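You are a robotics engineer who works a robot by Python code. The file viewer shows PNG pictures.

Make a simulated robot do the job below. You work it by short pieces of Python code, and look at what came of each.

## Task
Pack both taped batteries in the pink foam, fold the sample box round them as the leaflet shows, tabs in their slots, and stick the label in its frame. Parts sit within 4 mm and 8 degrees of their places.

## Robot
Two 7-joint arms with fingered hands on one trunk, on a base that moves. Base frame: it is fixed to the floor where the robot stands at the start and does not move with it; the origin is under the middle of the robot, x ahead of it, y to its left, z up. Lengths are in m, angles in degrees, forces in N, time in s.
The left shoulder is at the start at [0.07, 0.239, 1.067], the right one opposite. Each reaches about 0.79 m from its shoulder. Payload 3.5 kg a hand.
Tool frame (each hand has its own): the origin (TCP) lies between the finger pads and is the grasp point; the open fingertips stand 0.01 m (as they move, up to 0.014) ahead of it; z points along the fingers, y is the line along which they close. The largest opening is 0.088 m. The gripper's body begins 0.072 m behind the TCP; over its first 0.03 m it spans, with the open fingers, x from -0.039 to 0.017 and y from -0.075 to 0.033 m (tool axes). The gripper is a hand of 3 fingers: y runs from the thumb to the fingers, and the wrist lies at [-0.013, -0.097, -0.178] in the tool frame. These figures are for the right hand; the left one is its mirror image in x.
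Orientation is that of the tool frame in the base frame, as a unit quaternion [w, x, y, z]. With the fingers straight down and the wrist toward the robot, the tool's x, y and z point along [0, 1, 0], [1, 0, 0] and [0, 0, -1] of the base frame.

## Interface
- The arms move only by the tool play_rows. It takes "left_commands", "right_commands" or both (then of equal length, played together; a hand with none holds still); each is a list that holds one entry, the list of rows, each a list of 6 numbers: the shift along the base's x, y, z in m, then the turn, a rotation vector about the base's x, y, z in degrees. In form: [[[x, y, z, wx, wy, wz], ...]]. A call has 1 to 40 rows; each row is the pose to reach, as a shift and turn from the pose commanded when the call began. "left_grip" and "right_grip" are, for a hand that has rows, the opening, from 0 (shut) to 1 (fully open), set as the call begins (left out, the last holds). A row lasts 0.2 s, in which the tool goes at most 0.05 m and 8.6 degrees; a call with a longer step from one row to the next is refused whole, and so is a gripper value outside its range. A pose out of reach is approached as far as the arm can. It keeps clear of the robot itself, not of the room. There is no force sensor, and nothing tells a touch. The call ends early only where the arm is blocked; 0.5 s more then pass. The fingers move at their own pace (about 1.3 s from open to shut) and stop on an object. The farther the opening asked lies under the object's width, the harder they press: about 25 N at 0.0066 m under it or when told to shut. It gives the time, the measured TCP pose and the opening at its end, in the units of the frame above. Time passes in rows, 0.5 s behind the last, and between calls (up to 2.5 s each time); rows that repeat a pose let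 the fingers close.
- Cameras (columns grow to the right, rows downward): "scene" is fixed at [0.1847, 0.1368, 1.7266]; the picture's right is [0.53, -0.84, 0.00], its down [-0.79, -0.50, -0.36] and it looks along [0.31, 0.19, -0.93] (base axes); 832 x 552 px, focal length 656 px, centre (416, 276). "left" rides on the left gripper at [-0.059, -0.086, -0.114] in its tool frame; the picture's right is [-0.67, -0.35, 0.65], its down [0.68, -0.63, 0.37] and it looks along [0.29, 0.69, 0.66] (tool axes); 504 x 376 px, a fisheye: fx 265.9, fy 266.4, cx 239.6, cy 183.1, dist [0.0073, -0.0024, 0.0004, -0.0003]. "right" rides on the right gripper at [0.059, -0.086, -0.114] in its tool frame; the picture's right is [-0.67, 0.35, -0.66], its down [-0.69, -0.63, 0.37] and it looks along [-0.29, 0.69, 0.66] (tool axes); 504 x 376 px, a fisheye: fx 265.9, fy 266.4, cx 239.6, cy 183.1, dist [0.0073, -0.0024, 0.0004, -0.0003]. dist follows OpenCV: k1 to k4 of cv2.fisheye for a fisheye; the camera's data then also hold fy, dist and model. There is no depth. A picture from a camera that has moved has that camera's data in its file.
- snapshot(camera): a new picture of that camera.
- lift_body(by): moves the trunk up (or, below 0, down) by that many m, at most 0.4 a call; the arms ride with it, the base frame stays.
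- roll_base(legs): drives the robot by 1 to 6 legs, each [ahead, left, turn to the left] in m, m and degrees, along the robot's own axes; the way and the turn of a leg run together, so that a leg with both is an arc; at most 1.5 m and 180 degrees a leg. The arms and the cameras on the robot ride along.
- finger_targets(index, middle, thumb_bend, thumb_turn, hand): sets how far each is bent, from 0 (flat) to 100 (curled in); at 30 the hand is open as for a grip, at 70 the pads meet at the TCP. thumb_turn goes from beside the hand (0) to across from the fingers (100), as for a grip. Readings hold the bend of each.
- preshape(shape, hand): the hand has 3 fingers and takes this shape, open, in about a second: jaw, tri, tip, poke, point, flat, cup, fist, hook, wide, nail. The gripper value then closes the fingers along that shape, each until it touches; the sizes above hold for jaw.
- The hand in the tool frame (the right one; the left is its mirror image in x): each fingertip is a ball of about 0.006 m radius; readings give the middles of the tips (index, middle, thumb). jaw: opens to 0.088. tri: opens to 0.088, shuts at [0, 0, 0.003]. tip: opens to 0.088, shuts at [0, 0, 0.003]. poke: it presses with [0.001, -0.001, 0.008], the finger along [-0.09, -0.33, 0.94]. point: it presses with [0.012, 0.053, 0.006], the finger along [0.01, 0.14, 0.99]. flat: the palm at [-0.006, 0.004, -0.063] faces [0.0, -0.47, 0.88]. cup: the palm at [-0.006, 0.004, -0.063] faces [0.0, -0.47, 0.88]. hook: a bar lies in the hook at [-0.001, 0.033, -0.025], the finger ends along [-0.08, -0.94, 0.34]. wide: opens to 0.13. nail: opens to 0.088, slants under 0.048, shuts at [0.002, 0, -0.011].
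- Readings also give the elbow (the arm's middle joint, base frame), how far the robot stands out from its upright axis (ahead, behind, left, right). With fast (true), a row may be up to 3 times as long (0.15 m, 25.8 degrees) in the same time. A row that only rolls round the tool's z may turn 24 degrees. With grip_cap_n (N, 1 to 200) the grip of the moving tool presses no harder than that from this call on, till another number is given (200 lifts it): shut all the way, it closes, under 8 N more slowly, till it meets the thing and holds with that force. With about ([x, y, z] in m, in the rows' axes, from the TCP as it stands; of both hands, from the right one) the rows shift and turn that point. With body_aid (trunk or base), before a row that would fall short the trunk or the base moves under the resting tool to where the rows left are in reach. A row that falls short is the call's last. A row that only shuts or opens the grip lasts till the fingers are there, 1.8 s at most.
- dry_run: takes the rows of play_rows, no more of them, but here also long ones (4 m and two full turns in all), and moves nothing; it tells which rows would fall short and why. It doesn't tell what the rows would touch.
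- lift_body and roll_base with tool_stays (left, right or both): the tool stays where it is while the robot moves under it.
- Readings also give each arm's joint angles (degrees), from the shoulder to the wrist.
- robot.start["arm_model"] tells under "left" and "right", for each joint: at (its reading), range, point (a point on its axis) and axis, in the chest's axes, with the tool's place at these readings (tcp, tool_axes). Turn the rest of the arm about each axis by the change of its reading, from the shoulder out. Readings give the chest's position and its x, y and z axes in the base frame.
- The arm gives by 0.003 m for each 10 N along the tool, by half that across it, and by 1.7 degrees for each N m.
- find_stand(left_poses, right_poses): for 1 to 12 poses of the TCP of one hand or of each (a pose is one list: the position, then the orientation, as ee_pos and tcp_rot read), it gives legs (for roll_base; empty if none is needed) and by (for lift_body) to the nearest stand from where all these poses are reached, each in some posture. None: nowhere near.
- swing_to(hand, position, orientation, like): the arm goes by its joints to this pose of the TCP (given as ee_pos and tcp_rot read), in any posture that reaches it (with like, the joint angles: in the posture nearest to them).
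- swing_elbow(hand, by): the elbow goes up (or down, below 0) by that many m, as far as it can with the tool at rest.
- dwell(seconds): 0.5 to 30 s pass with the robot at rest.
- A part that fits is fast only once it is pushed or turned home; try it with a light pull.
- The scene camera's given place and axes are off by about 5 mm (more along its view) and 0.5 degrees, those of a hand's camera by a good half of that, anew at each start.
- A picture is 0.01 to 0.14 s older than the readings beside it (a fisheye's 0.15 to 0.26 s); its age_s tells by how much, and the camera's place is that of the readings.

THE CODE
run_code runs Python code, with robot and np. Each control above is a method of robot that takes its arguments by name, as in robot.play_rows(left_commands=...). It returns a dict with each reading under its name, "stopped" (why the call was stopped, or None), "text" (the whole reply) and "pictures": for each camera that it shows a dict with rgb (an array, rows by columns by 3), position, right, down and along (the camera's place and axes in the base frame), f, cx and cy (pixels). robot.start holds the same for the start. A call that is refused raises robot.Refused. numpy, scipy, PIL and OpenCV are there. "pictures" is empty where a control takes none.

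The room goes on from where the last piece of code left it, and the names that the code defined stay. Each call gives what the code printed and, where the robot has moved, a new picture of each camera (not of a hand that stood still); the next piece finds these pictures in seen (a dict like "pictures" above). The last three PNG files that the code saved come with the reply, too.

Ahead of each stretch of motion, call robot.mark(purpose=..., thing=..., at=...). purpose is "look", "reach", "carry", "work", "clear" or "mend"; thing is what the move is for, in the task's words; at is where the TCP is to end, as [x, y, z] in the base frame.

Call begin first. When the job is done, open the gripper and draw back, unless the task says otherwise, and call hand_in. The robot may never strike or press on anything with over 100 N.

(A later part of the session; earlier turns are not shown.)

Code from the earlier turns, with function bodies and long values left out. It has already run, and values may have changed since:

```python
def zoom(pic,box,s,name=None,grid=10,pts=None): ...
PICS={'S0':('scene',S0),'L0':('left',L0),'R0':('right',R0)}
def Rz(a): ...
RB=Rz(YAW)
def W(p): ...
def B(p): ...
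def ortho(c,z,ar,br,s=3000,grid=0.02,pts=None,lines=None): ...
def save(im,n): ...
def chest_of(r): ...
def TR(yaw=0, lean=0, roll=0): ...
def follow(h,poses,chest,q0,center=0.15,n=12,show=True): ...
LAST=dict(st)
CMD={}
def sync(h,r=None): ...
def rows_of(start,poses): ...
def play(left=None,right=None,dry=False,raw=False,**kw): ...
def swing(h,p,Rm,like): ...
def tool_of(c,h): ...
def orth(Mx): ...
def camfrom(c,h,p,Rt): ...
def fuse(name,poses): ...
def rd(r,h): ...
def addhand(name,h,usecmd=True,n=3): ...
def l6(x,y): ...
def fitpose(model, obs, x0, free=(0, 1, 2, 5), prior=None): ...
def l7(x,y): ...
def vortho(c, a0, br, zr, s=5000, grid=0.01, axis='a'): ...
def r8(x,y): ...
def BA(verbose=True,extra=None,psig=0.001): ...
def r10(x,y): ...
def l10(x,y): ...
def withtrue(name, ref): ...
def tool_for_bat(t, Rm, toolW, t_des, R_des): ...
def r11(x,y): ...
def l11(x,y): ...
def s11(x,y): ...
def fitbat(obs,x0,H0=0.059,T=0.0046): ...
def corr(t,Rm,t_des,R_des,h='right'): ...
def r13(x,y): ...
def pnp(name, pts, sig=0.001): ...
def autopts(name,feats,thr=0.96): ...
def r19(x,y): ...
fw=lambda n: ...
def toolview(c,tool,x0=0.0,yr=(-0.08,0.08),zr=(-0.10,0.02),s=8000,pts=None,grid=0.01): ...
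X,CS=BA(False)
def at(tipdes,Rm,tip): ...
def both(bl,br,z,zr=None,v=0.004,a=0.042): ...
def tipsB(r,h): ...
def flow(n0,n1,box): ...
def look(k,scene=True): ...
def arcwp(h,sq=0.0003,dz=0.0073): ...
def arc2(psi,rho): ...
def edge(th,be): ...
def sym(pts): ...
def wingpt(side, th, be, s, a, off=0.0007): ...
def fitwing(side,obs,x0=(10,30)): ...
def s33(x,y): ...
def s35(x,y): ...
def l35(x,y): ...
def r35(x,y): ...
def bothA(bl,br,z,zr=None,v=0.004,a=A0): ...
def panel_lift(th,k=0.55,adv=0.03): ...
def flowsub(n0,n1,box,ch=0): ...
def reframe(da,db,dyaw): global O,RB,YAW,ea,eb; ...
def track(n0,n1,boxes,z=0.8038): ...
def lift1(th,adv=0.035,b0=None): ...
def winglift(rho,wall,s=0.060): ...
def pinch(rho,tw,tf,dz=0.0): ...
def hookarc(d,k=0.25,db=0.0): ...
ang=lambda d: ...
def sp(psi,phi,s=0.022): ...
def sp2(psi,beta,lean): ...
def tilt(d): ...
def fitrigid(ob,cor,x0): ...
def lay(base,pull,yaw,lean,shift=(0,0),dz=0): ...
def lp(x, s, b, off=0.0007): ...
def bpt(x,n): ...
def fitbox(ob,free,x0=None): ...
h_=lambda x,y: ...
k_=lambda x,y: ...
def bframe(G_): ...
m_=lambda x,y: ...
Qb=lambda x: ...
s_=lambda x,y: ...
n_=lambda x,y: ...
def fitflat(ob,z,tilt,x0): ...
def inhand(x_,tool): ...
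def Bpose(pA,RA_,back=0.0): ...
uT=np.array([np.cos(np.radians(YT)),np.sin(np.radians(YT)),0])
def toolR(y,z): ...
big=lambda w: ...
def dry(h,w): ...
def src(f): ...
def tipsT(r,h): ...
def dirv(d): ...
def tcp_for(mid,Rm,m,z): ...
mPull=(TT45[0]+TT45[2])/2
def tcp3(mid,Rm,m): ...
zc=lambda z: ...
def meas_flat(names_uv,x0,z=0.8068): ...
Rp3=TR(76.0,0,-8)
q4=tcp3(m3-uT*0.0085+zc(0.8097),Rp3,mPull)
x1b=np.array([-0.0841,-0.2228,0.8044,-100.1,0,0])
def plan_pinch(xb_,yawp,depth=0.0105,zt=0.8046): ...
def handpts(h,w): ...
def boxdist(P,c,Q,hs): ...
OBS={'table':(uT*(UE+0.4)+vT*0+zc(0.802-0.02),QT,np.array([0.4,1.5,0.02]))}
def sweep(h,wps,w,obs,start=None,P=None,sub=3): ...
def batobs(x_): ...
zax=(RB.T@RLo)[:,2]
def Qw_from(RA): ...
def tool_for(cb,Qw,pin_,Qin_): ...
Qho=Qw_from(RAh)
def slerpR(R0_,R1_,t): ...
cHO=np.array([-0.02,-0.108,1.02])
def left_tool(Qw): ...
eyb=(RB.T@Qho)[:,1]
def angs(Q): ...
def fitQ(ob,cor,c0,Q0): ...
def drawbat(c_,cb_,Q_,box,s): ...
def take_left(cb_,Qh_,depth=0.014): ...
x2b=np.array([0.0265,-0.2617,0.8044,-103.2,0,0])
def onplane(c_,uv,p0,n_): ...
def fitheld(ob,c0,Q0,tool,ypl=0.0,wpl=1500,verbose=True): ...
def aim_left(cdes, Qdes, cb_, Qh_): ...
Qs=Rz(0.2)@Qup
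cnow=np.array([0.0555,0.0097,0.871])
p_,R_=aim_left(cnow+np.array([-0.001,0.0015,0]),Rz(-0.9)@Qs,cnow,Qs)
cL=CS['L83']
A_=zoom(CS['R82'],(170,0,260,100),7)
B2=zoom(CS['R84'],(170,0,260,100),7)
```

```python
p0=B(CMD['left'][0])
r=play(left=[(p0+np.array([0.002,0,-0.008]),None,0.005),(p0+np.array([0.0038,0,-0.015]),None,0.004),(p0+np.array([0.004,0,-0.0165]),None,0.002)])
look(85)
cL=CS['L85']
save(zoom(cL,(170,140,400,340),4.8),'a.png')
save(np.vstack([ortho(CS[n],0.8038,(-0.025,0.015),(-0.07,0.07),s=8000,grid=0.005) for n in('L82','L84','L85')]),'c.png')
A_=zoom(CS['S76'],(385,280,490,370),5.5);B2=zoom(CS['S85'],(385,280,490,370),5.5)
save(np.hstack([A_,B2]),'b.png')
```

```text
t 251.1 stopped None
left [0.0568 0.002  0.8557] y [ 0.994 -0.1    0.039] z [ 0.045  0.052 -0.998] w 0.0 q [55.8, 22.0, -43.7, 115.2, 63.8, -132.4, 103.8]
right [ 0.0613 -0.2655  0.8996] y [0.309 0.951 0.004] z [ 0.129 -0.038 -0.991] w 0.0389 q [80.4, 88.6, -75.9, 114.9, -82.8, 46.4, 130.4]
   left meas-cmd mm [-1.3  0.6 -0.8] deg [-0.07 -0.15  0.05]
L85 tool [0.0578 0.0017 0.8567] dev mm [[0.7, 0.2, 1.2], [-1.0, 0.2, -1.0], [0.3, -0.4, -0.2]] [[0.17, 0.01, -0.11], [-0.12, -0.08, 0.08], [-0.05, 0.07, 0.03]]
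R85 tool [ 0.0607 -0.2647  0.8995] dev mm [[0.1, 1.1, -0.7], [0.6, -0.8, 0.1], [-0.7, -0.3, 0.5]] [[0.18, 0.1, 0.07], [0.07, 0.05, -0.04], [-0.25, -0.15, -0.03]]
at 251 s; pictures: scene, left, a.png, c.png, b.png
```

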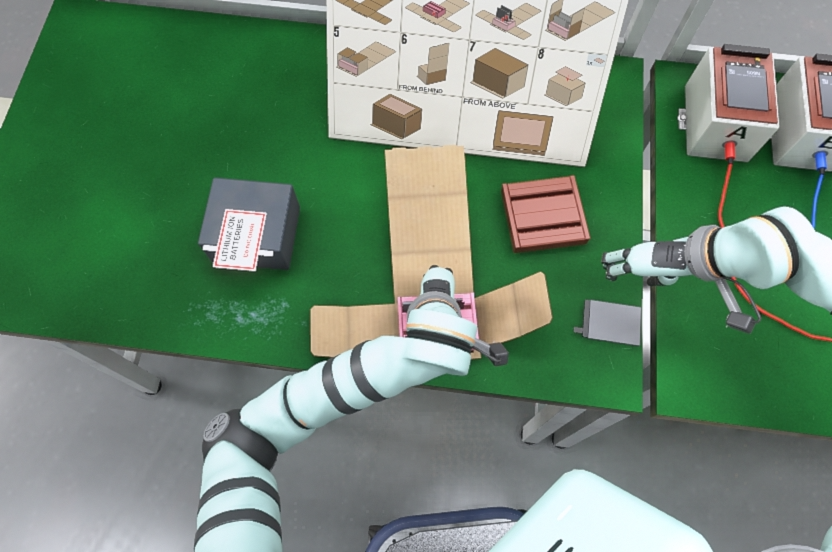

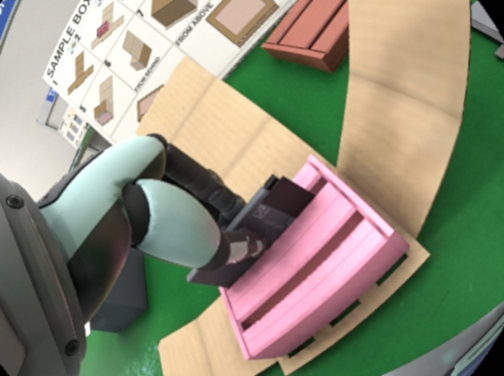

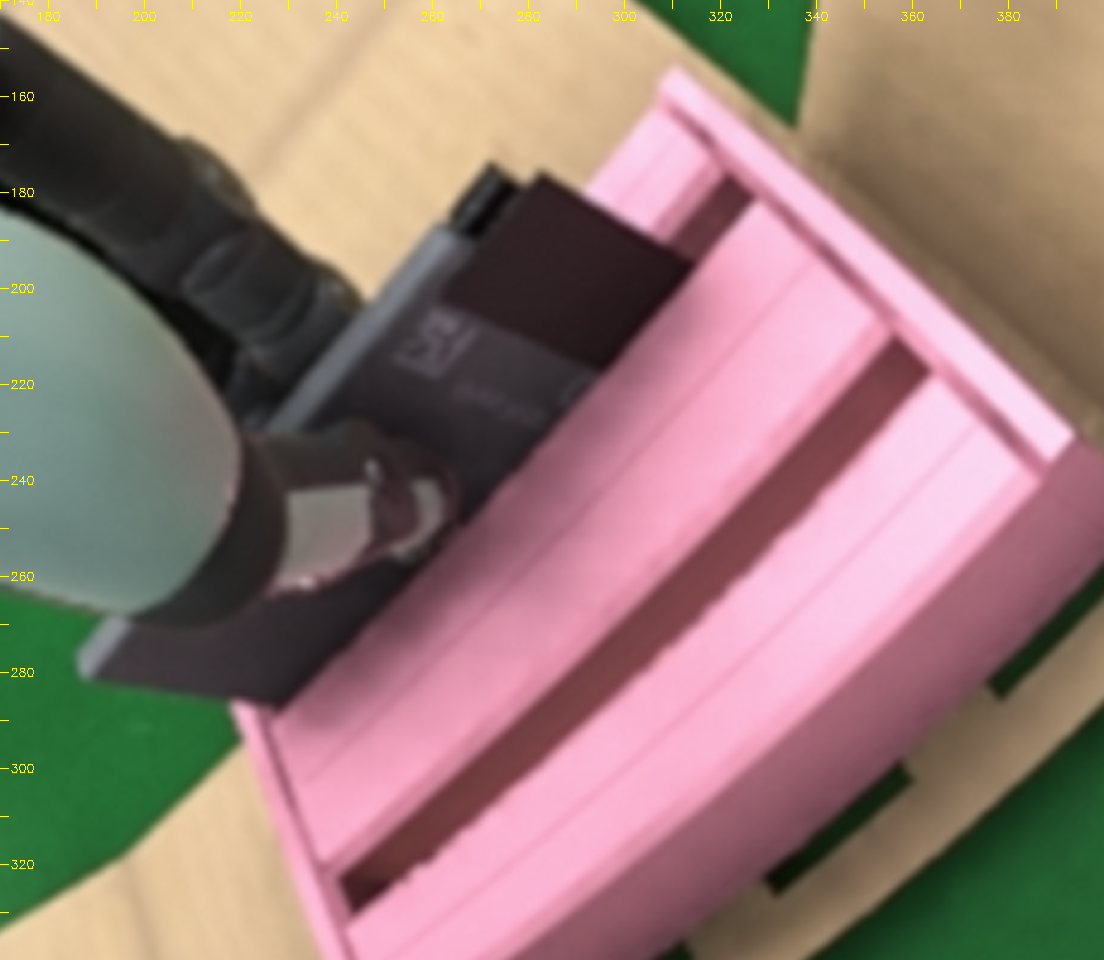

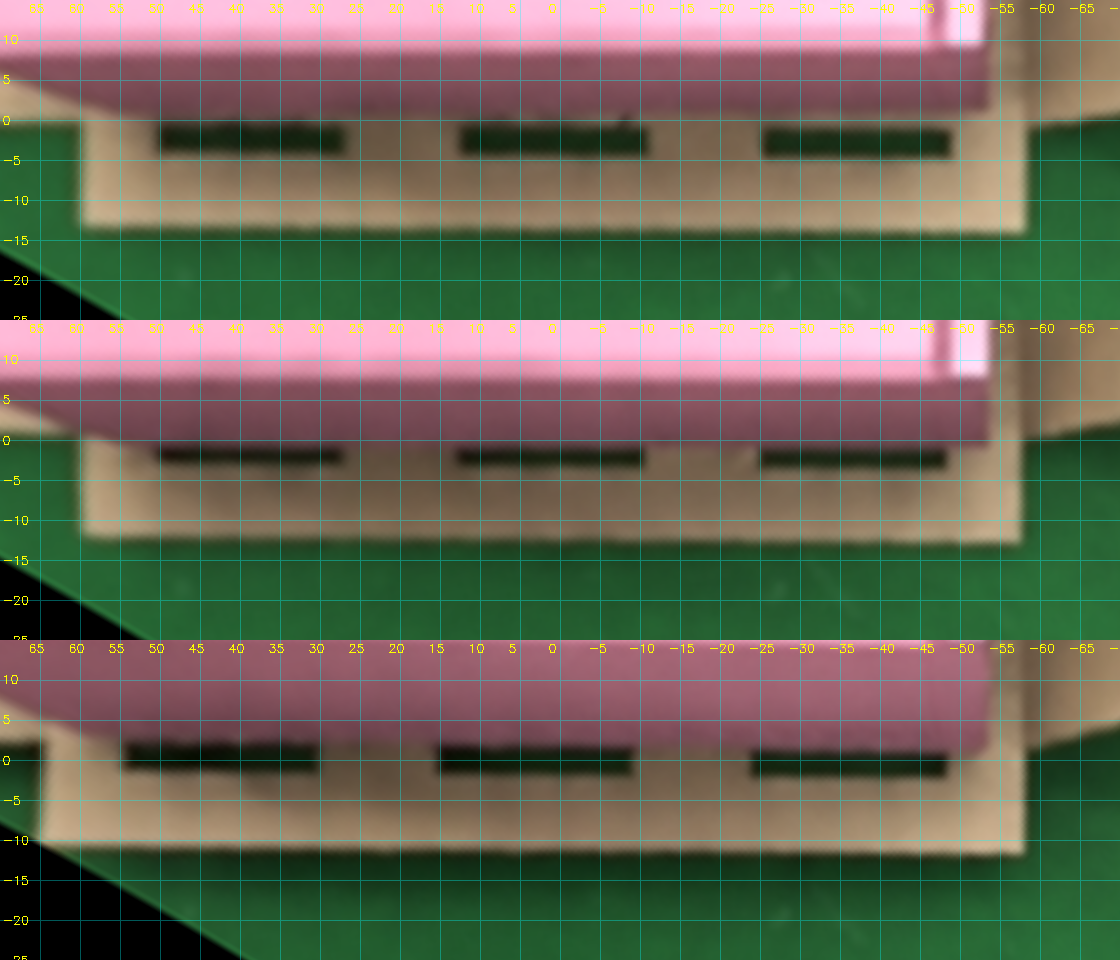

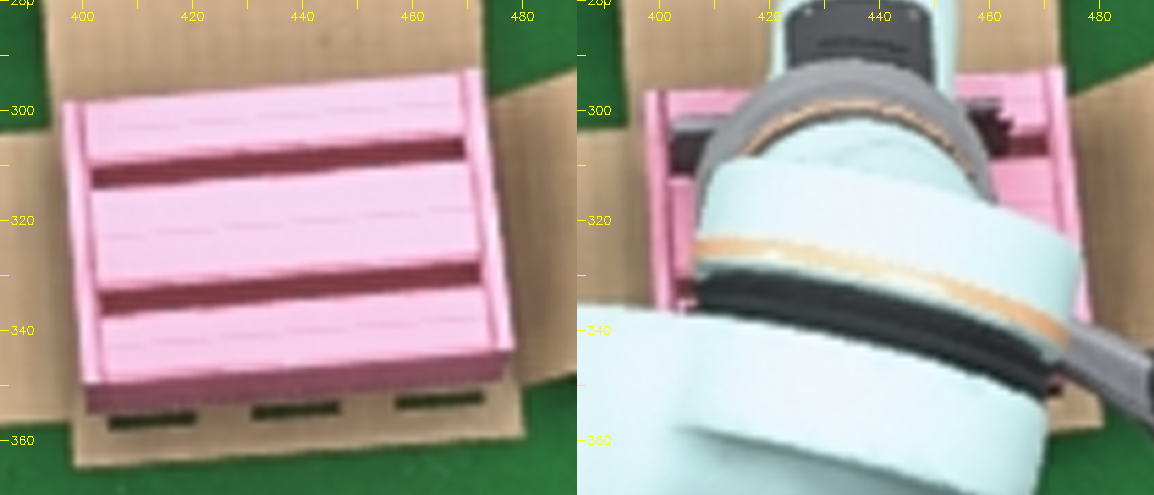

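```python
p0=B(CMD['left'][0])
robot.mark(purpose='clear',thing='battery 1 (let go in the rear slot)',at=W(p0+zc(0.05)).tolist())
r=play(left=[(p0,None),(p0,None),(p0+np.array([-0.001,0,0.015]),None,0.015),(p0+np.array([-0.002,0,0.045]),None,0.03),(p0+np.array([-0.002,0,0.05]),None)],left_grip=0.33,grip_cap_n=200)
look(86)
cL=CS['L86']
save(zoom(cL,(200,130,450,376),4.2),'a.png')
save(np.vstack([ortho(CS[n],0.8038,(-0.025,0.015),(-0.07,0.07),s=8000,grid=0.005) for n in('L82','L86')]),'c.png')
save(zoom(CS['R86'],(170,0,270,100),9),'b.png')
```

```text
t 253.9 stopped None
left [0.0558 0.0008 0.9079] y [ 0.994 -0.1    0.038] z [ 0.044  0.054 -0.998] w 0.0302 q [59.8, 19.4, -38.0, 117.2, 77.5, -148.0, 112.3]
right [ 0.0612 -0.2654  0.8996] y [0.309 0.951 0.002] z [ 0.128 -0.039 -0.991] w 0.0389 q [80.4, 88.6, -75.9, 114.9, -82.8, 46.4, 130.4]
   left meas-cmd mm [-0.3 -0.5  1.4] deg [ 0.04 -0.1   0.05]
L86 tool [0.0569 0.0014 0.9079] dev mm [[1.9, 0.6, 1.5], [-1.1, -0.6, -0.0], [-0.8, -0.0, -1.5]] [[0.05, -0.1, -0.05], [-0.01, -0.0, 0.05], [-0.04, 0.1, -0.0]]
R86 tool [ 0.0607 -0.2647  0.8995] dev mm [[0.2, 1.1, -0.7], [0.5, -0.8, 0.1], [-0.7, -0.3, 0.5]] [[0.21, 0.08, 0.08], [0.0, 0.09, -0.05], [-0.21, -0.16, -0.03]]
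at 254 s; pictures: scene, left, a.png, c.png, b.png
```

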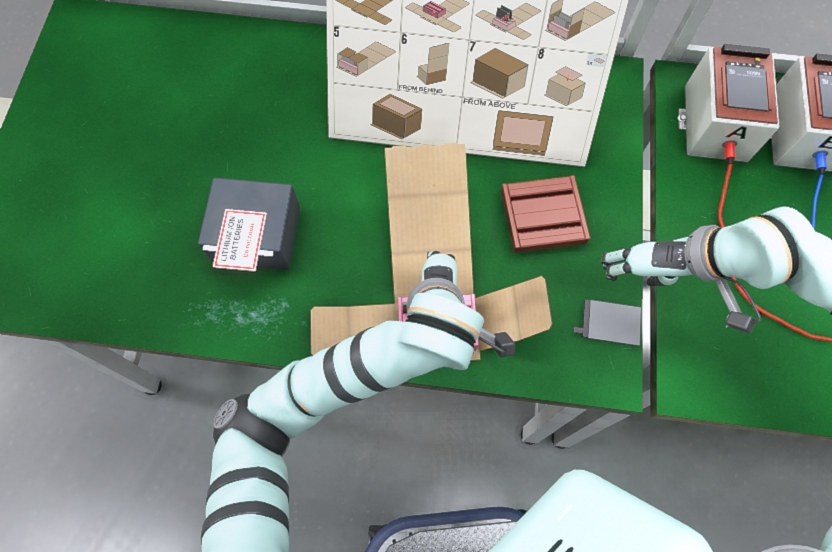

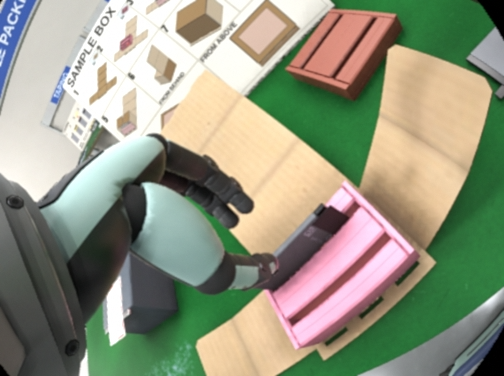

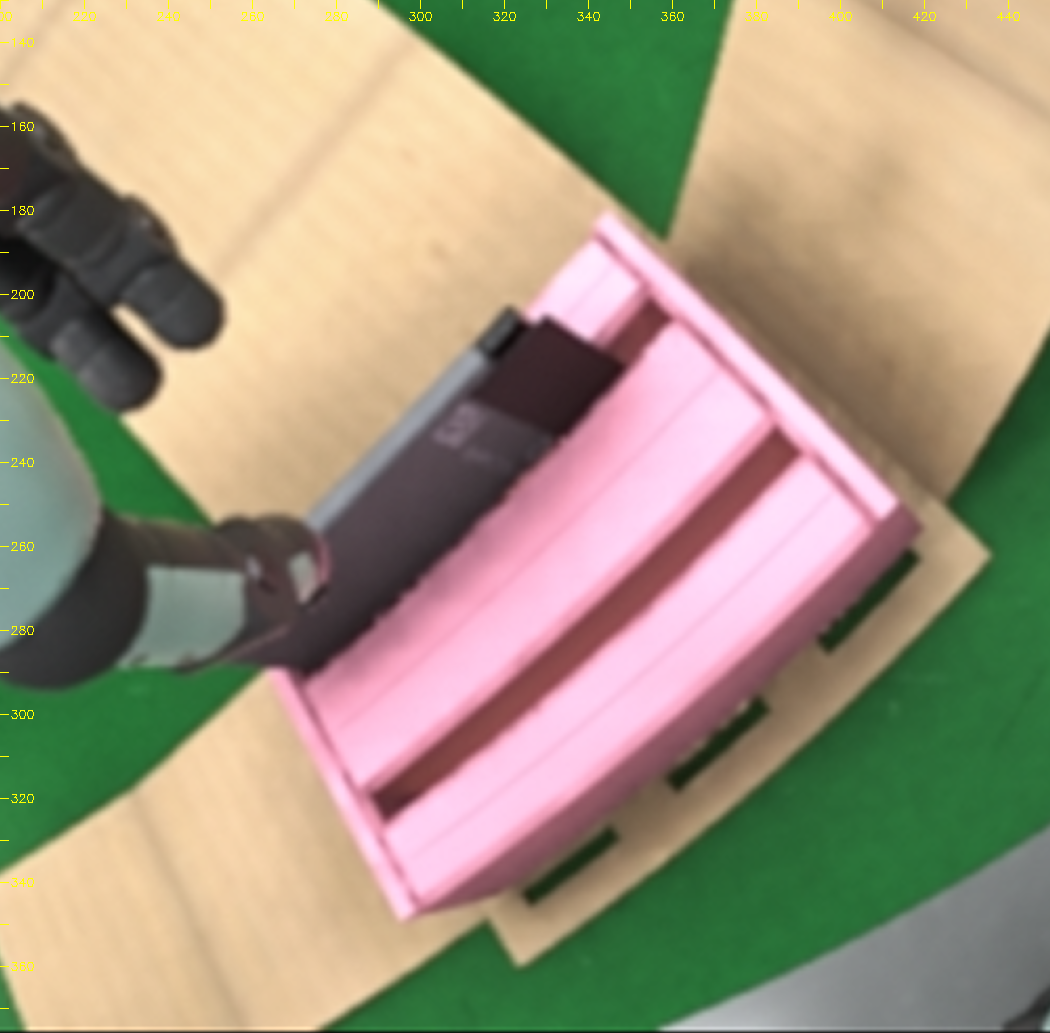

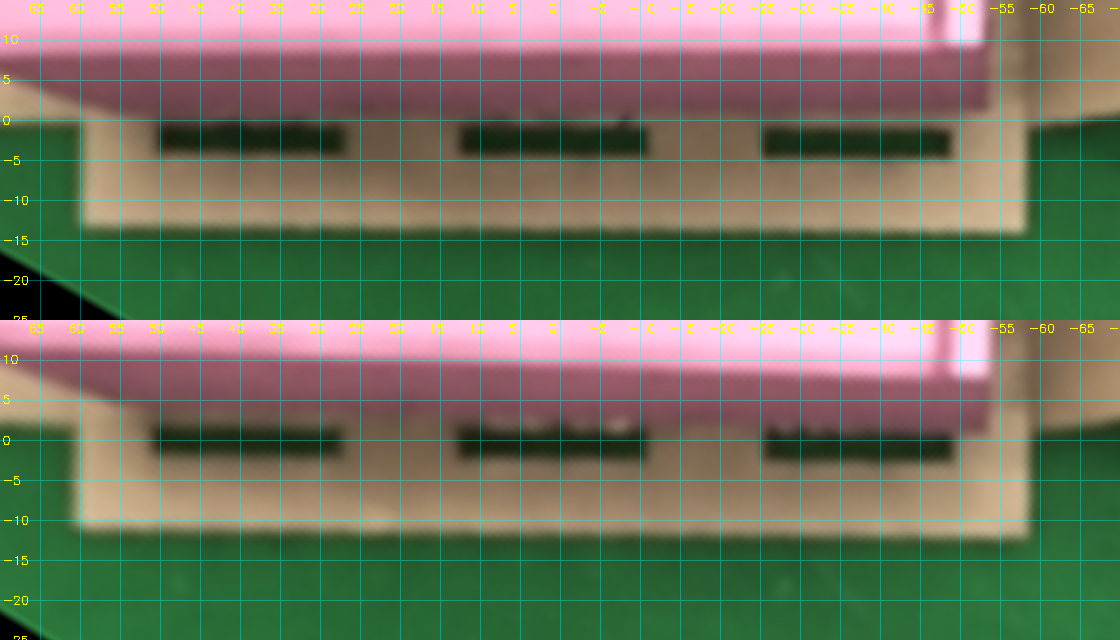

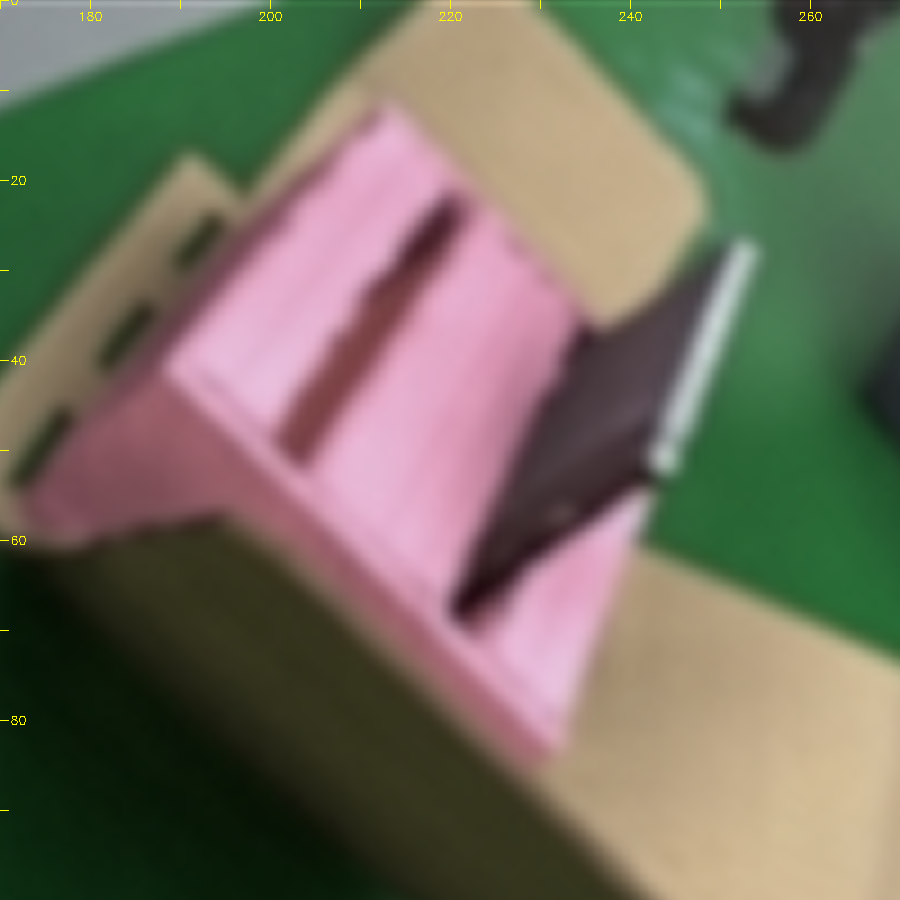

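```python
Q2=Qb(x2b); e2=Q2[:,1]; l2=-Q2[:,0]; c2=x2b[:3]*[1,1,0]
mfin=q4+RB.T@Rp3@mPull
print('battery1 final rel. tips',np.round((x1b[:3]-mfin)@Qb(x1b),4))
Q1=Qb(x1b); rel=(mfin-x1b[:3])@Q1
ms=c2+e2*(0.0295+0.011)+l2*0.004
cf=np.array([-0.0850,-0.2250,0]); mf=cf+Q1[:,1]*rel[1]-Q1[:,0]*0.004
Ra=TR(72.9,0,-8); Rb_=TR(75.5,0,-8)
s0=tcp3(ms+zc(0.822),Ra,mPull); s1=tcp3(ms+zc(0.8097),Ra,mPull); s2=tcp3(ms-e2*0.009+zc(0.8097),Ra,mPull); s3=tcp3(mf+zc(0.8097),Rb_,mPull)
d3=(s3-s2)/np.linalg.norm(s3-s2)
wr=[(s0,Ra,0.03),(s1,None,0.006),(s2,None,0.005),(s3-d3*0.008,Rb_,0.012),(s3,None,0.004),(s3,None),(s3+uT*0.003+zc(0.003),None),(s3+uT*0.002+zc(0.016),None,0.013),(s3+uT*0.002+zc(0.018),None)]
OBS['rack']=(np.array([0.2,-0.195,0.812]),np.eye(3),np.array([0.06,0.062,0.013]))
OBS['bat1']=(np.array([0.056,0.005,0.85]),np.eye(3),np.array([0.004,0.045,0.02]))
sweep('right',wr,0.04,OBS)
RLs=left_tool(Qho); pLs=cHO+eyb*0.0665
wl=[(np.array([0.05,0.0,0.96]),slerpR(RLs,CMD['left'][1],0.8),0.03),(np.array([0.01,-0.02,1.01]),slerpR(RLs,CMD['left'][1],0.3),0.03),(pLs,RLs,0.03)]
sweep('left',wl,0.03,OBS)
play(left=wl,right=wr,dry=True)
```

```text
battery1 final rel. tips [ 0.0022 -0.0321 -0.0053]
  table      1.3 mm at TCP [ 0.069 -0.268  0.814] pt [0.005 0.026 0.003]
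  wingR      16.8 mm at TCP [-0.034 -0.233  0.814] pt [-0.012  0.046 -0.036]
  wingL      228.6 mm at TCP [-0.051 -0.227  0.814] pt [ 0.007  0.046 -0.036]
  disp       394.2 mm at TCP [-0.048 -0.228  0.817] pt [-0.012  0.046 -0.036]
  foam       124.4 mm at TCP [-0.051 -0.227  0.814] pt [-0.012  0.046 -0.036]
  rack       43.4 mm at TCP [ 0.069 -0.268  0.814] pt [-0.011  0.04  -0.014]
  bat1       153.6 mm at TCP [-0.024 -0.236  0.814] pt [-0.012  0.046 -0.036]
  table      94.2 mm at TCP [0.056 0.001 0.906] pt [-0.    -0.021  0.003]
  wingR      43.5 mm at TCP [0.056 0.001 0.906] pt [-0.005  0.026 -0.003]
  wingL      73.3 mm at TCP [0.056 0.001 0.906] pt [0.009 0.021 0.003]
  disp       163.4 mm at TCP [-0.02  -0.041  1.02 ] pt [ 0.013 -0.097 -0.178]
  foam       57.7 mm at TCP [0.056 0.001 0.906] pt [-0.    -0.021  0.003]
  rack       156.2 mm at TCP [0.056 0.001 0.906] pt [-0.005  0.026 -0.003]
  bat1       30.2 mm at TCP [0.056 0.001 0.906] pt [-0.    -0.021  0.003]
25 rows every row is in reach
left fingertips at the last pose, as now bent (base frame): [[0.425, 0.187, 1.037], [0.433, 0.193, 1.026], [0.402, 0.171, 1.006]]
right fingertips at the last pose, as now bent (base frame): [[0.489, 0.037, 0.827], [0.502, 0.042, 0.828], [0.513, -0.009, 0.828]]
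at 254 s; pictures: scene
```

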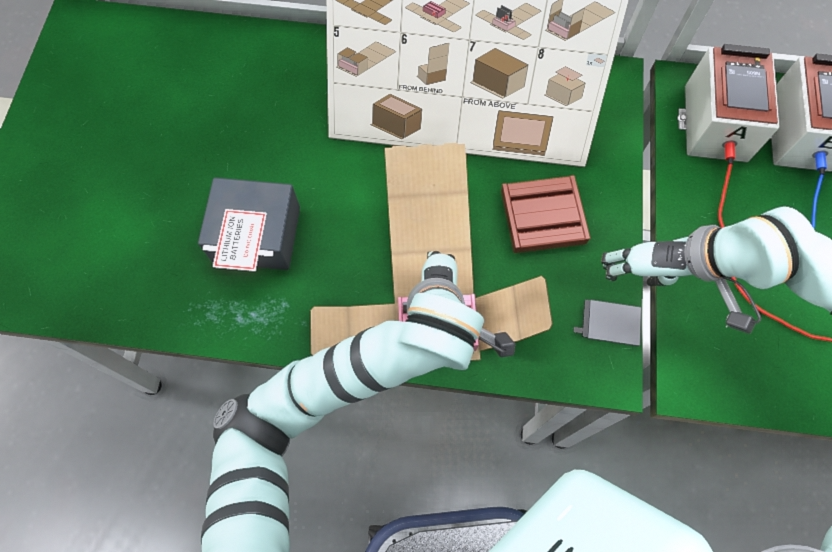

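```python
robot.mark(purpose='mend',thing='battery 2 (slide it to the table edge for a face pinch)',at=W(s3).tolist())
wr1=[(s0,Ra,0.03),(s1,None,0.006),(s2,None,0.005),(s3-d3*0.016,Rb_,0.012),(s3-d3*0.012,None,0.004)]
r=play(left=wl,right=wr1)
look(87)
save(ortho(CS['R87'],0.8068,(-0.15,0.03),(-0.32,-0.14),s=5000,grid=0.01),'a.png')
save(ortho(CS['S87'],0.8068,(-0.15,0.03),(-0.32,-0.14),s=5000,grid=0.01),'b.png')
```

```text
t 258.0 stopped None
left [-0.0192 -0.0409  1.0216] y [ 0.753 -0.002  0.658] z [ 0.002 -1.    -0.004] w 0.0302 q [18.5, 13.2, -18.4, 125.5, 95.9, -32.0, 7.3]
right [-0.0388 -0.2321  0.8132] y [0.254 0.967 0.009] z [ 0.128 -0.024 -0.991] w 0.0397 q [69.0, 88.9, -82.9, 132.6, -112.3, 30.6, 158.1]
   left meas-cmd mm [0.8 0.6 1.6] deg [0.25 0.19 0.09]
   right meas-cmd mm [ 0.5 -1.1 -0.3] deg [ 0.66  0.39 -0.24]
L87 tool [-0.0188 -0.0412  1.0211] dev mm [[1.7, -0.1, 0.5], [-0.4, 0.3, 0.5], [-1.2, -0.3, -1.1]] [[0.03, -0.06, -0.03], [0.11, 0.13, 0.06], [-0.14, -0.07, -0.03]]
R87 tool [-0.0389 -0.2314  0.8135] dev mm [[0.4, 0.3, 0.3], [0.1, -0.7, -0.3], [-0.5, 0.4, 0.0]] [[0.25, 0.05, 0.09], [0.2, 0.17, -0.16], [-0.45, -0.22, 0.08]]
at 258 s; pictures: scene, right, left, a.png, b.png
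```

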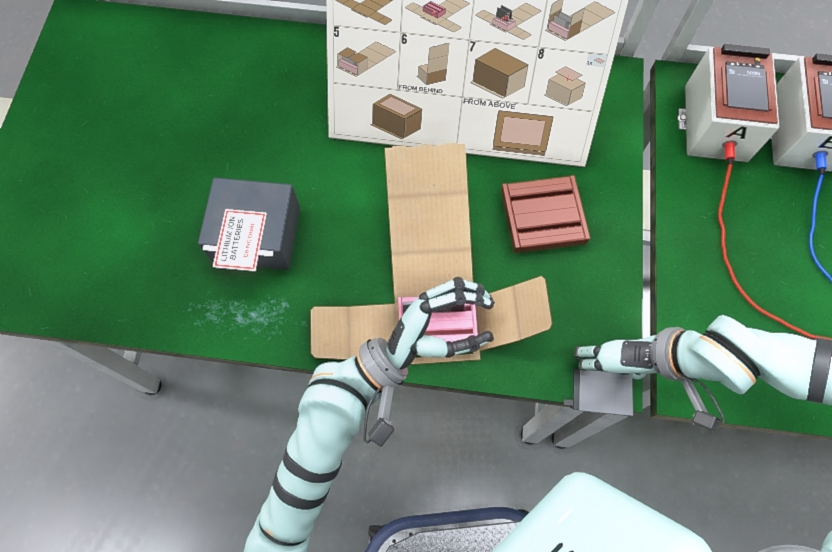

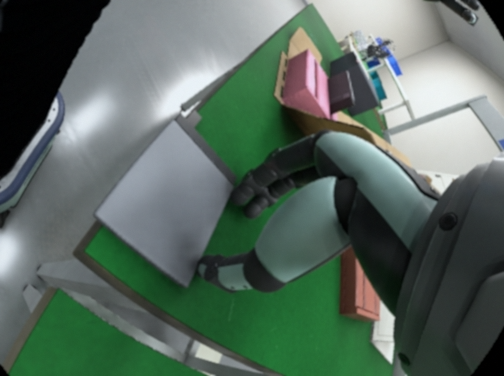

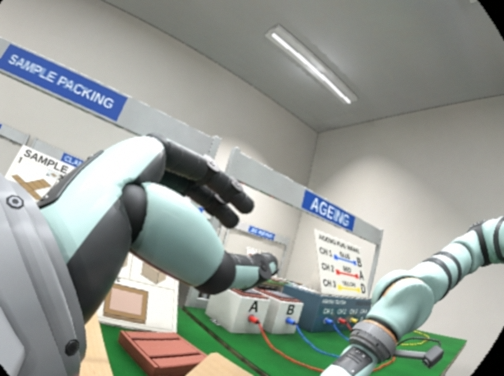

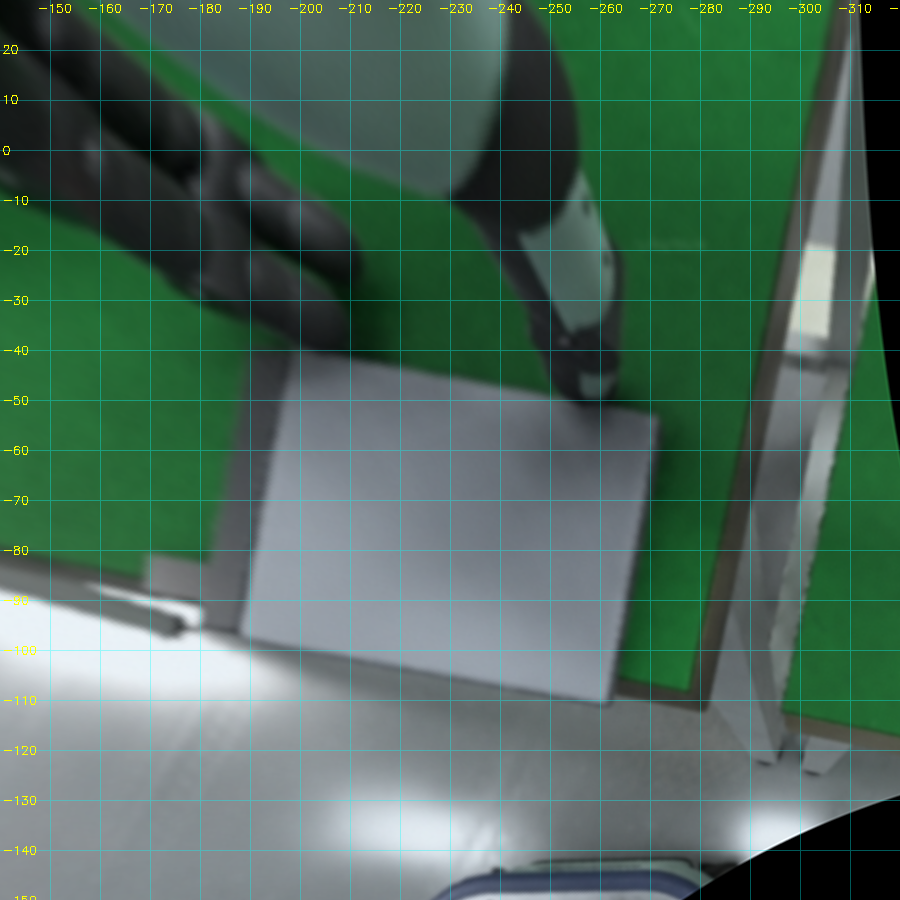

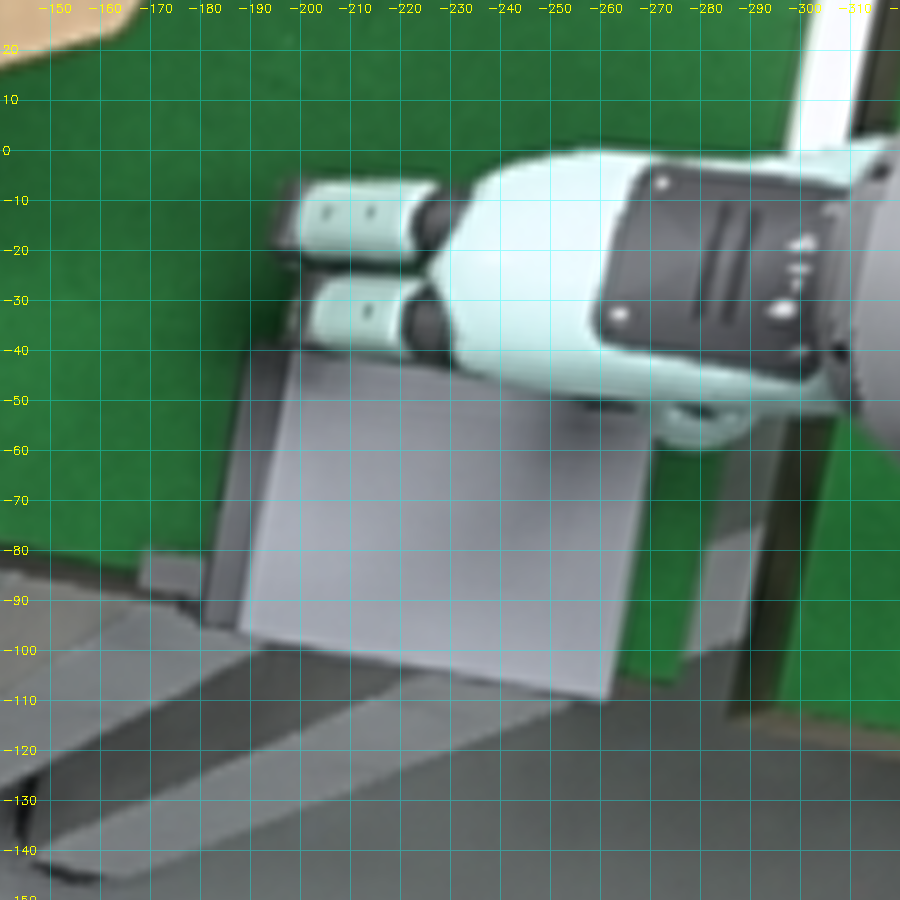

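```python
s4=s3+d3*0.001
r=play(right=[(s4,None,0.0045),(s4,None),(s4+uT*0.003+zc(0.003),None),(s4+uT*0.002+zc(0.016),None,0.013),(s4+uT*0.002+zc(0.018),None)])
look(88)
save(ortho(CS['R88'],0.8068,(-0.15,0.03),(-0.32,-0.14),s=5000,grid=0.01),'a.png')
save(ortho(CS['S88'],0.8068,(-0.15,0.03),(-0.32,-0.14),s=5000,grid=0.01),'b.png')
x2b=np.array([-0.0865,-0.2255,0.8044,-100.7,0,0])
gP,RLo=plan_pinch(x2b,15,depth=0.0115)
w_low=[(np.array([-0.112,-0.264,0.850]),TR(50,-32),0.035),(np.array([-0.157,-0.258,0.825]),TR(28,-66),0.035),(gP-zax*0.028,RLo,0.025)]
play(right=w_low+[(gP,RLo)],dry=True)
ch=chest_of(LAST)
qs=follow('right',[(W(p[0]),p[1]) for p in w_low],ch,LAST['right_joint angles'])
```

```text
t 260.0 stopped None
left [-0.0191 -0.0408  1.0216] y [ 0.752 -0.002  0.659] z [ 0.    -1.    -0.003] w 0.0302 q [18.5, 13.2, -18.4, 125.5, 95.9, -32.0, 7.3]
right [-0.0495 -0.2278  0.8308] y [0.254 0.967 0.009] z [ 0.128 -0.024 -0.991] w 0.0395 q [69.6, 91.0, -80.8, 136.4, -113.1, 32.9, 160.2]
   right meas-cmd mm [ 0.2 -0.6 -0.7] deg [ 0.66  0.39 -0.24]
L88 tool [-0.0187 -0.0412  1.0211] dev mm [[1.7, -0.1, 0.5], [-0.4, 0.4, 0.5], [-1.3, -0.3, -1.1]] [[0.05, -0.04, -0.01], [0.08, 0.09, 0.02], [-0.12, -0.05, -0.01]]
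R88 tool [-0.0497 -0.2268  0.8314] dev mm [[-0.2, 1.3, 0.4], [0.2, -1.0, -0.6], [-0.0, -0.3, 0.1]] [[0.25, 0.05, 0.12], [0.2, 0.17, -0.18], [-0.45, -0.22, 0.06]]
17 rows every row is in reach
right fingertips at the last pose, as now bent (base frame): [[0.451, -0.008, 0.829], [0.463, -0.016, 0.828], [0.453, -0.013, 0.777]]
right [-0.112 -0.264  0.85 ] [-33.  73.   7. 141. -71.  14. 117.] err 0.0001 worst 0.0001 elbow [-0.44 -0.56  1.04] w [-0.36 -0.53  1.  ]
right [-0.157 -0.258  0.825] [-43.  13.   4. 128. -48.  51.  39.] err 0.0001 worst 0.0001 elbow [-0.6  -0.33  0.91] w [-0.52 -0.34  0.86]
right [-0.1337 -0.2282  0.8057] [-33.   6.  -9. 109. -30.  72.  -6.] err 0.0001 worst 0.0001 elbow [-0.55 -0.29  0.86] w [-0.48 -0.29  0.8 ]
at 260 s; pictures: scene, right, a.png, b.png
```

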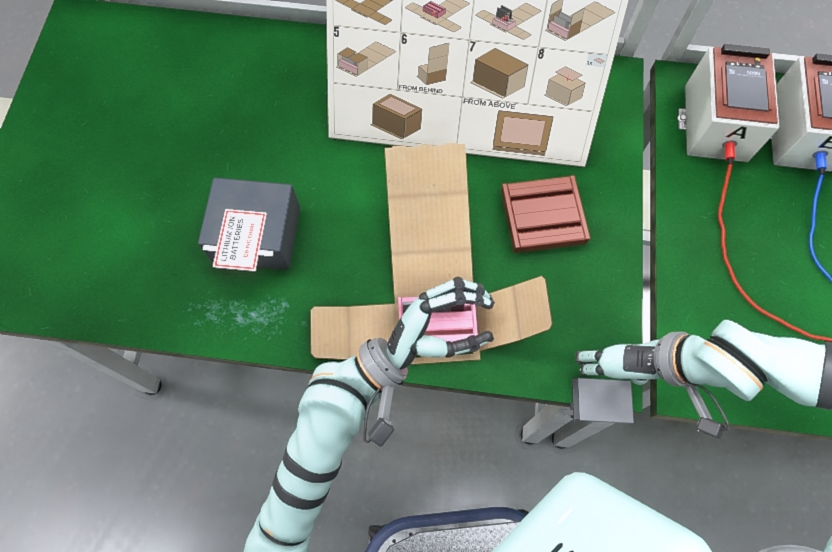

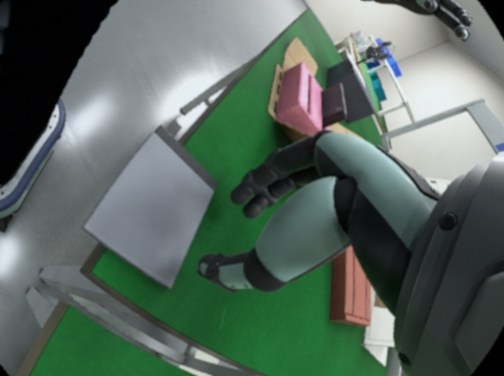

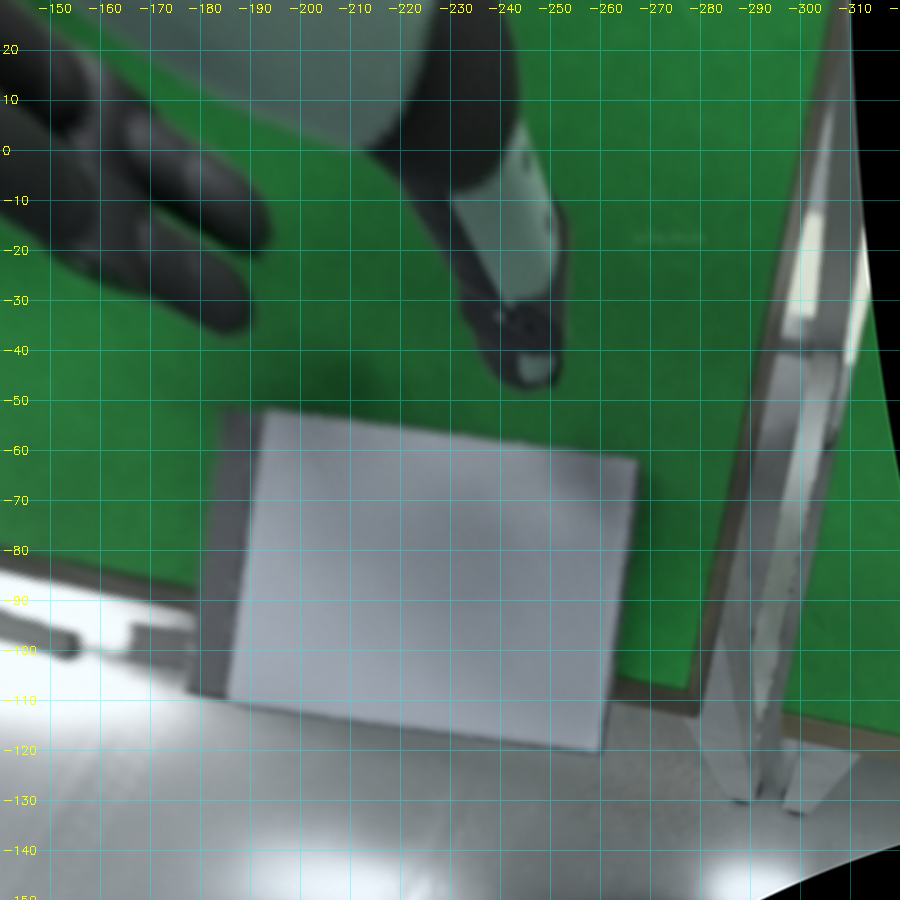

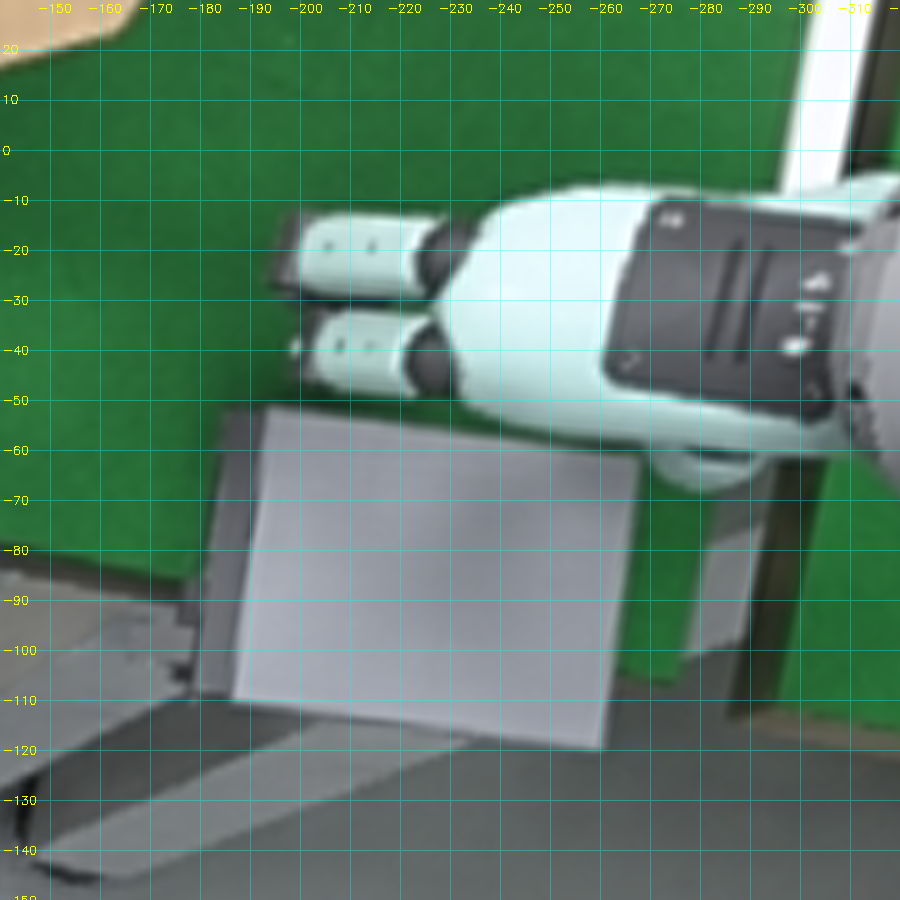

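```python
x2b=np.array([-0.0858,-0.2268,0.8044,-97.7,0,0])
gP,RLo=plan_pinch(x2b,15,depth=0.0108)
g1=gP+np.array([0.0008,0,0.0011])
w_low=[(np.array([-0.112,-0.264,0.850]),TR(50,-32),0.035),(np.array([-0.157,-0.258,0.825]),TR(28,-66),0.035),(g1-zax*0.028,RLo,0.025),(g1-zax*0.024,RLo)]
sweep('right',w_low+[(g1,RLo)],0.03,{'table':OBS['table'],'bat':batobs(x2b)})
robot.mark(purpose='reach',thing='battery 2 (pinch its overhanging edge)',at=W(g1).tolist())
r=play(right=w_low,right_grip=0.33)
print(np.round(tipsB(r,'right'),4))
look(89)
save(ortho(CS['S89'],0.8068,(-0.19,0.0),(-0.32,-0.14),s=5000,grid=0.01),'b.png')
```

```text
table      2.5 mm at TCP [-0.106 -0.223  0.806] pt [ 0.    -0.021  0.003]
  bat        10.5 mm at TCP [-0.114 -0.225  0.806] pt [ 0.    -0.021  0.003]
t 264.0 stopped None
left [-0.0206 -0.0418  1.0197] y [ 0.752 -0.002  0.659] z [ 0.    -1.    -0.003] w 0.0302 q [18.8, 13.7, -18.7, 125.5, 95.9, -31.3, 7.3]
right [-0.1279 -0.2312  0.8069] y [0.028 0.007 1.   ] z [ 0.964  0.265 -0.029] w 0.029 q [-12.9, 45.4, -46.8, 110.0, -111.7, -88.8, 172.6]
   right meas-cmd mm [ 1.5 -1.9  0.3] deg [ 0.13 -0.34  0.38]
[[-0.1257 -0.2258  0.8257]
 [-0.1221 -0.2381  0.8275]
 [-0.1261 -0.2305  0.7859]]
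L89 tool [-0.0196 -0.0414  1.0206] dev mm [[1.4, 0.5, 1.5], [-1.0, -0.4, -0.9], [-0.4, -0.1, -0.6]] [[0.06, -0.05, 0.03], [0.07, 0.09, -0.0], [-0.13, -0.04, -0.03]]
R89 tool [-0.1288 -0.2306  0.8067] dev mm [[-0.3, -0.8, -0.1], [0.9, -0.6, 0.2], [-0.6, 1.3, -0.1]] [[0.07, -0.16, -0.06], [0.03, -0.09, 0.22], [-0.1, 0.25, -0.16]]
at 264 s; pictures: scene, right, b.png
```

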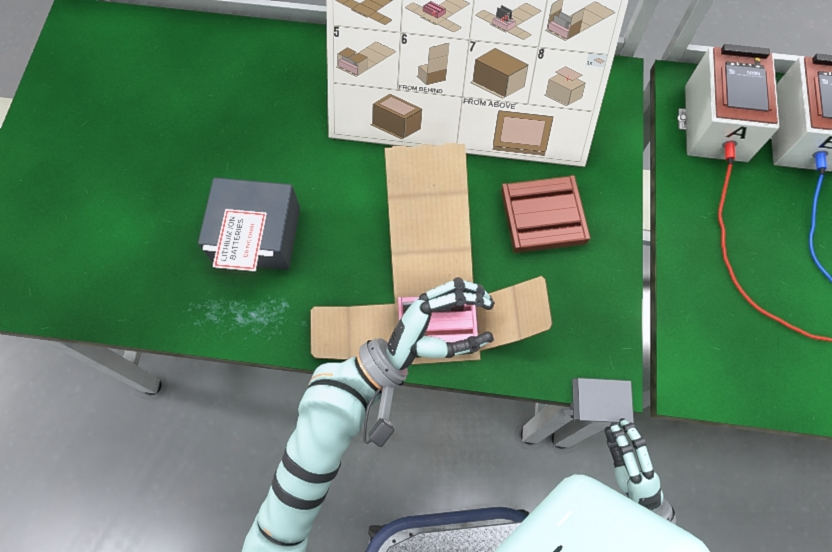

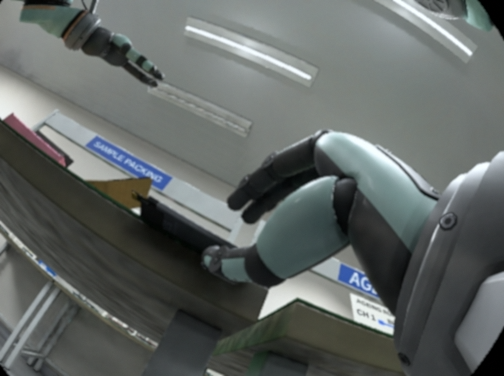

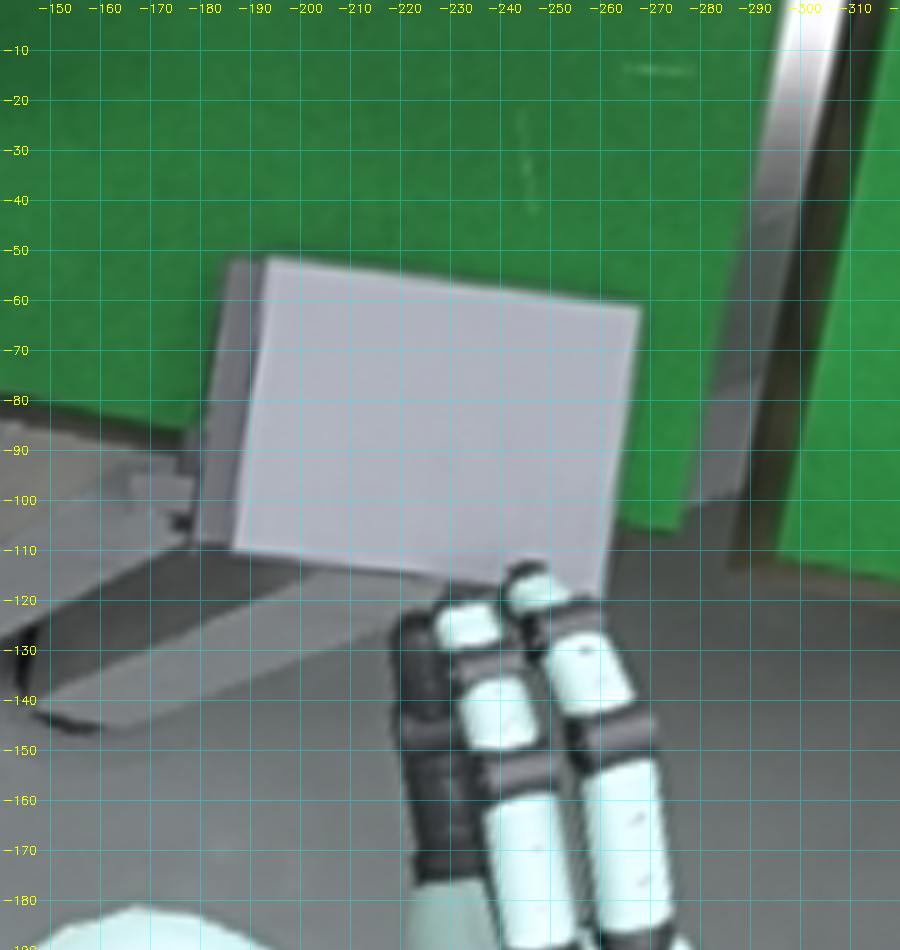

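```python
Qin2=(RB.T@RLo).T@Qb(x2b); pin2=(RB.T@RLo).T@(x2b[:3]-g1)
pR,RR=tool_for(cHO,Qho,pin2,Qin2)
w_ho=[(g1,RLo,0.02),(g1+zc(0.035)+uT*0.02,RLo,0.02),(np.array([-0.075,-0.215,0.93]),slerpR(RLo,RR,0.35),0.035),(pR,RR,0.035)]
play(right=w_ho,dry=True)
ch=chest_of(LAST)
qs=follow('right',[(W(p[0]),p[1]) for p in w_ho],ch,LAST['right_joint angles'])
print(LAST['text'])
```

```text
20 rows right hand would fall short: row 8, 9, 10, 11, 12, 13, 14, 15, 16, 17, 18, 19, 20 (row 8: joint 7 at its end (1 is at the shoulder); short by 0.015 m and 6.0 degrees; another posture of the arm reaches the last pose; with body_aid the robot looks for a place from which the rows are in reach)
right fingertips at the last pose, as now bent (base frame): [[0.475, 0.12, 1.038], [0.479, 0.13, 1.029], [0.454, 0.103, 1.007]]
right [-0.1062 -0.2231  0.8058] [ -0.  50. -59. 109. -98. -96. 167.] err 0.0001 worst 0.0002 elbow [-0.38 -0.49  0.88] w [-0.35 -0.43  0.81]
right [-0.0866 -0.2271  0.8408] [  3.  55. -60. 117. -93. -93. 162.] err 0.0001 worst 0.0001 elbow [-0.36 -0.51  0.9 ] w [-0.33 -0.45  0.83]
right [-0.075 -0.215  0.93 ] [-10.  71. -32. 138. -92. -57. 171.] err 0.0745 worst 0.0745 elbow [-0.39 -0.56  0.98] w [-0.33 -0.5   0.93]
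right [-0.0196 -0.1287  1.0216] [ 18.  30. -12. 113. -35.  50. 125.] err 0.0001 worst 0.1667 elbow [-0.28 -0.41  0.83] w [-0.19 -0.38  0.84]
clock: 264.0
left_ee_pos: [0.4137, 0.1818, 1.0197]
left_tcp_rot: [0.702, 0.52, 0.481, -0.074]
left_width: 0.0302
left_shape: jaw
left_bend: [57.0, 57.0, 55.0, 100.0]
left_fingertips: [[-0.0047, 0.0193, 0.0031], [0.0099, 0.0196, 0.0023], [-0.0002, -0.0228, 0.0019]]
left_joint angles: [18.8, 13.7, -18.7, 125.5, 95.9, -31.3, 7.3]
left_elbow: [0.0112, 0.2608, 0.8027]
right_ee_pos: [0.441, -0.0341, 0.8069]
right_tcp_rot: [0.226, 0.233, 0.678, 0.659]
right_width: 0.029
right_shape: jaw
right_bend: [57.0, 57.0, 56.0, 100.0]
right_fingertips: [[0.0046, 0.0189, 0.003], [-0.0082, 0.0207, 0.0031], [0.0002, -0.0209, 0.0025]]
right_joint angles: [-12.9, 45.4, -46.8, 110.0, -111.7, -88.8, 172.6]
right_elbow: [0.333, -0.4203, 0.8863]
right joints allow a turn about the tool's z of: [0.0, -130.0]
trunk travel left (down, up): [-0.18, 0.275]
robot x, y, heading: [0.0762, -0.0602, 38.0]
stands out: [0.464, 0.26, 0.359, 0.518]
chest position: [0.1037, -0.0399, 1.1]
chest axes: [[0.7723, 0.6031, -0.1995], [-0.6153, 0.7883, 0.0006], [0.1576, 0.1223, 0.9799]]
at 264 s; pictures: scene
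```

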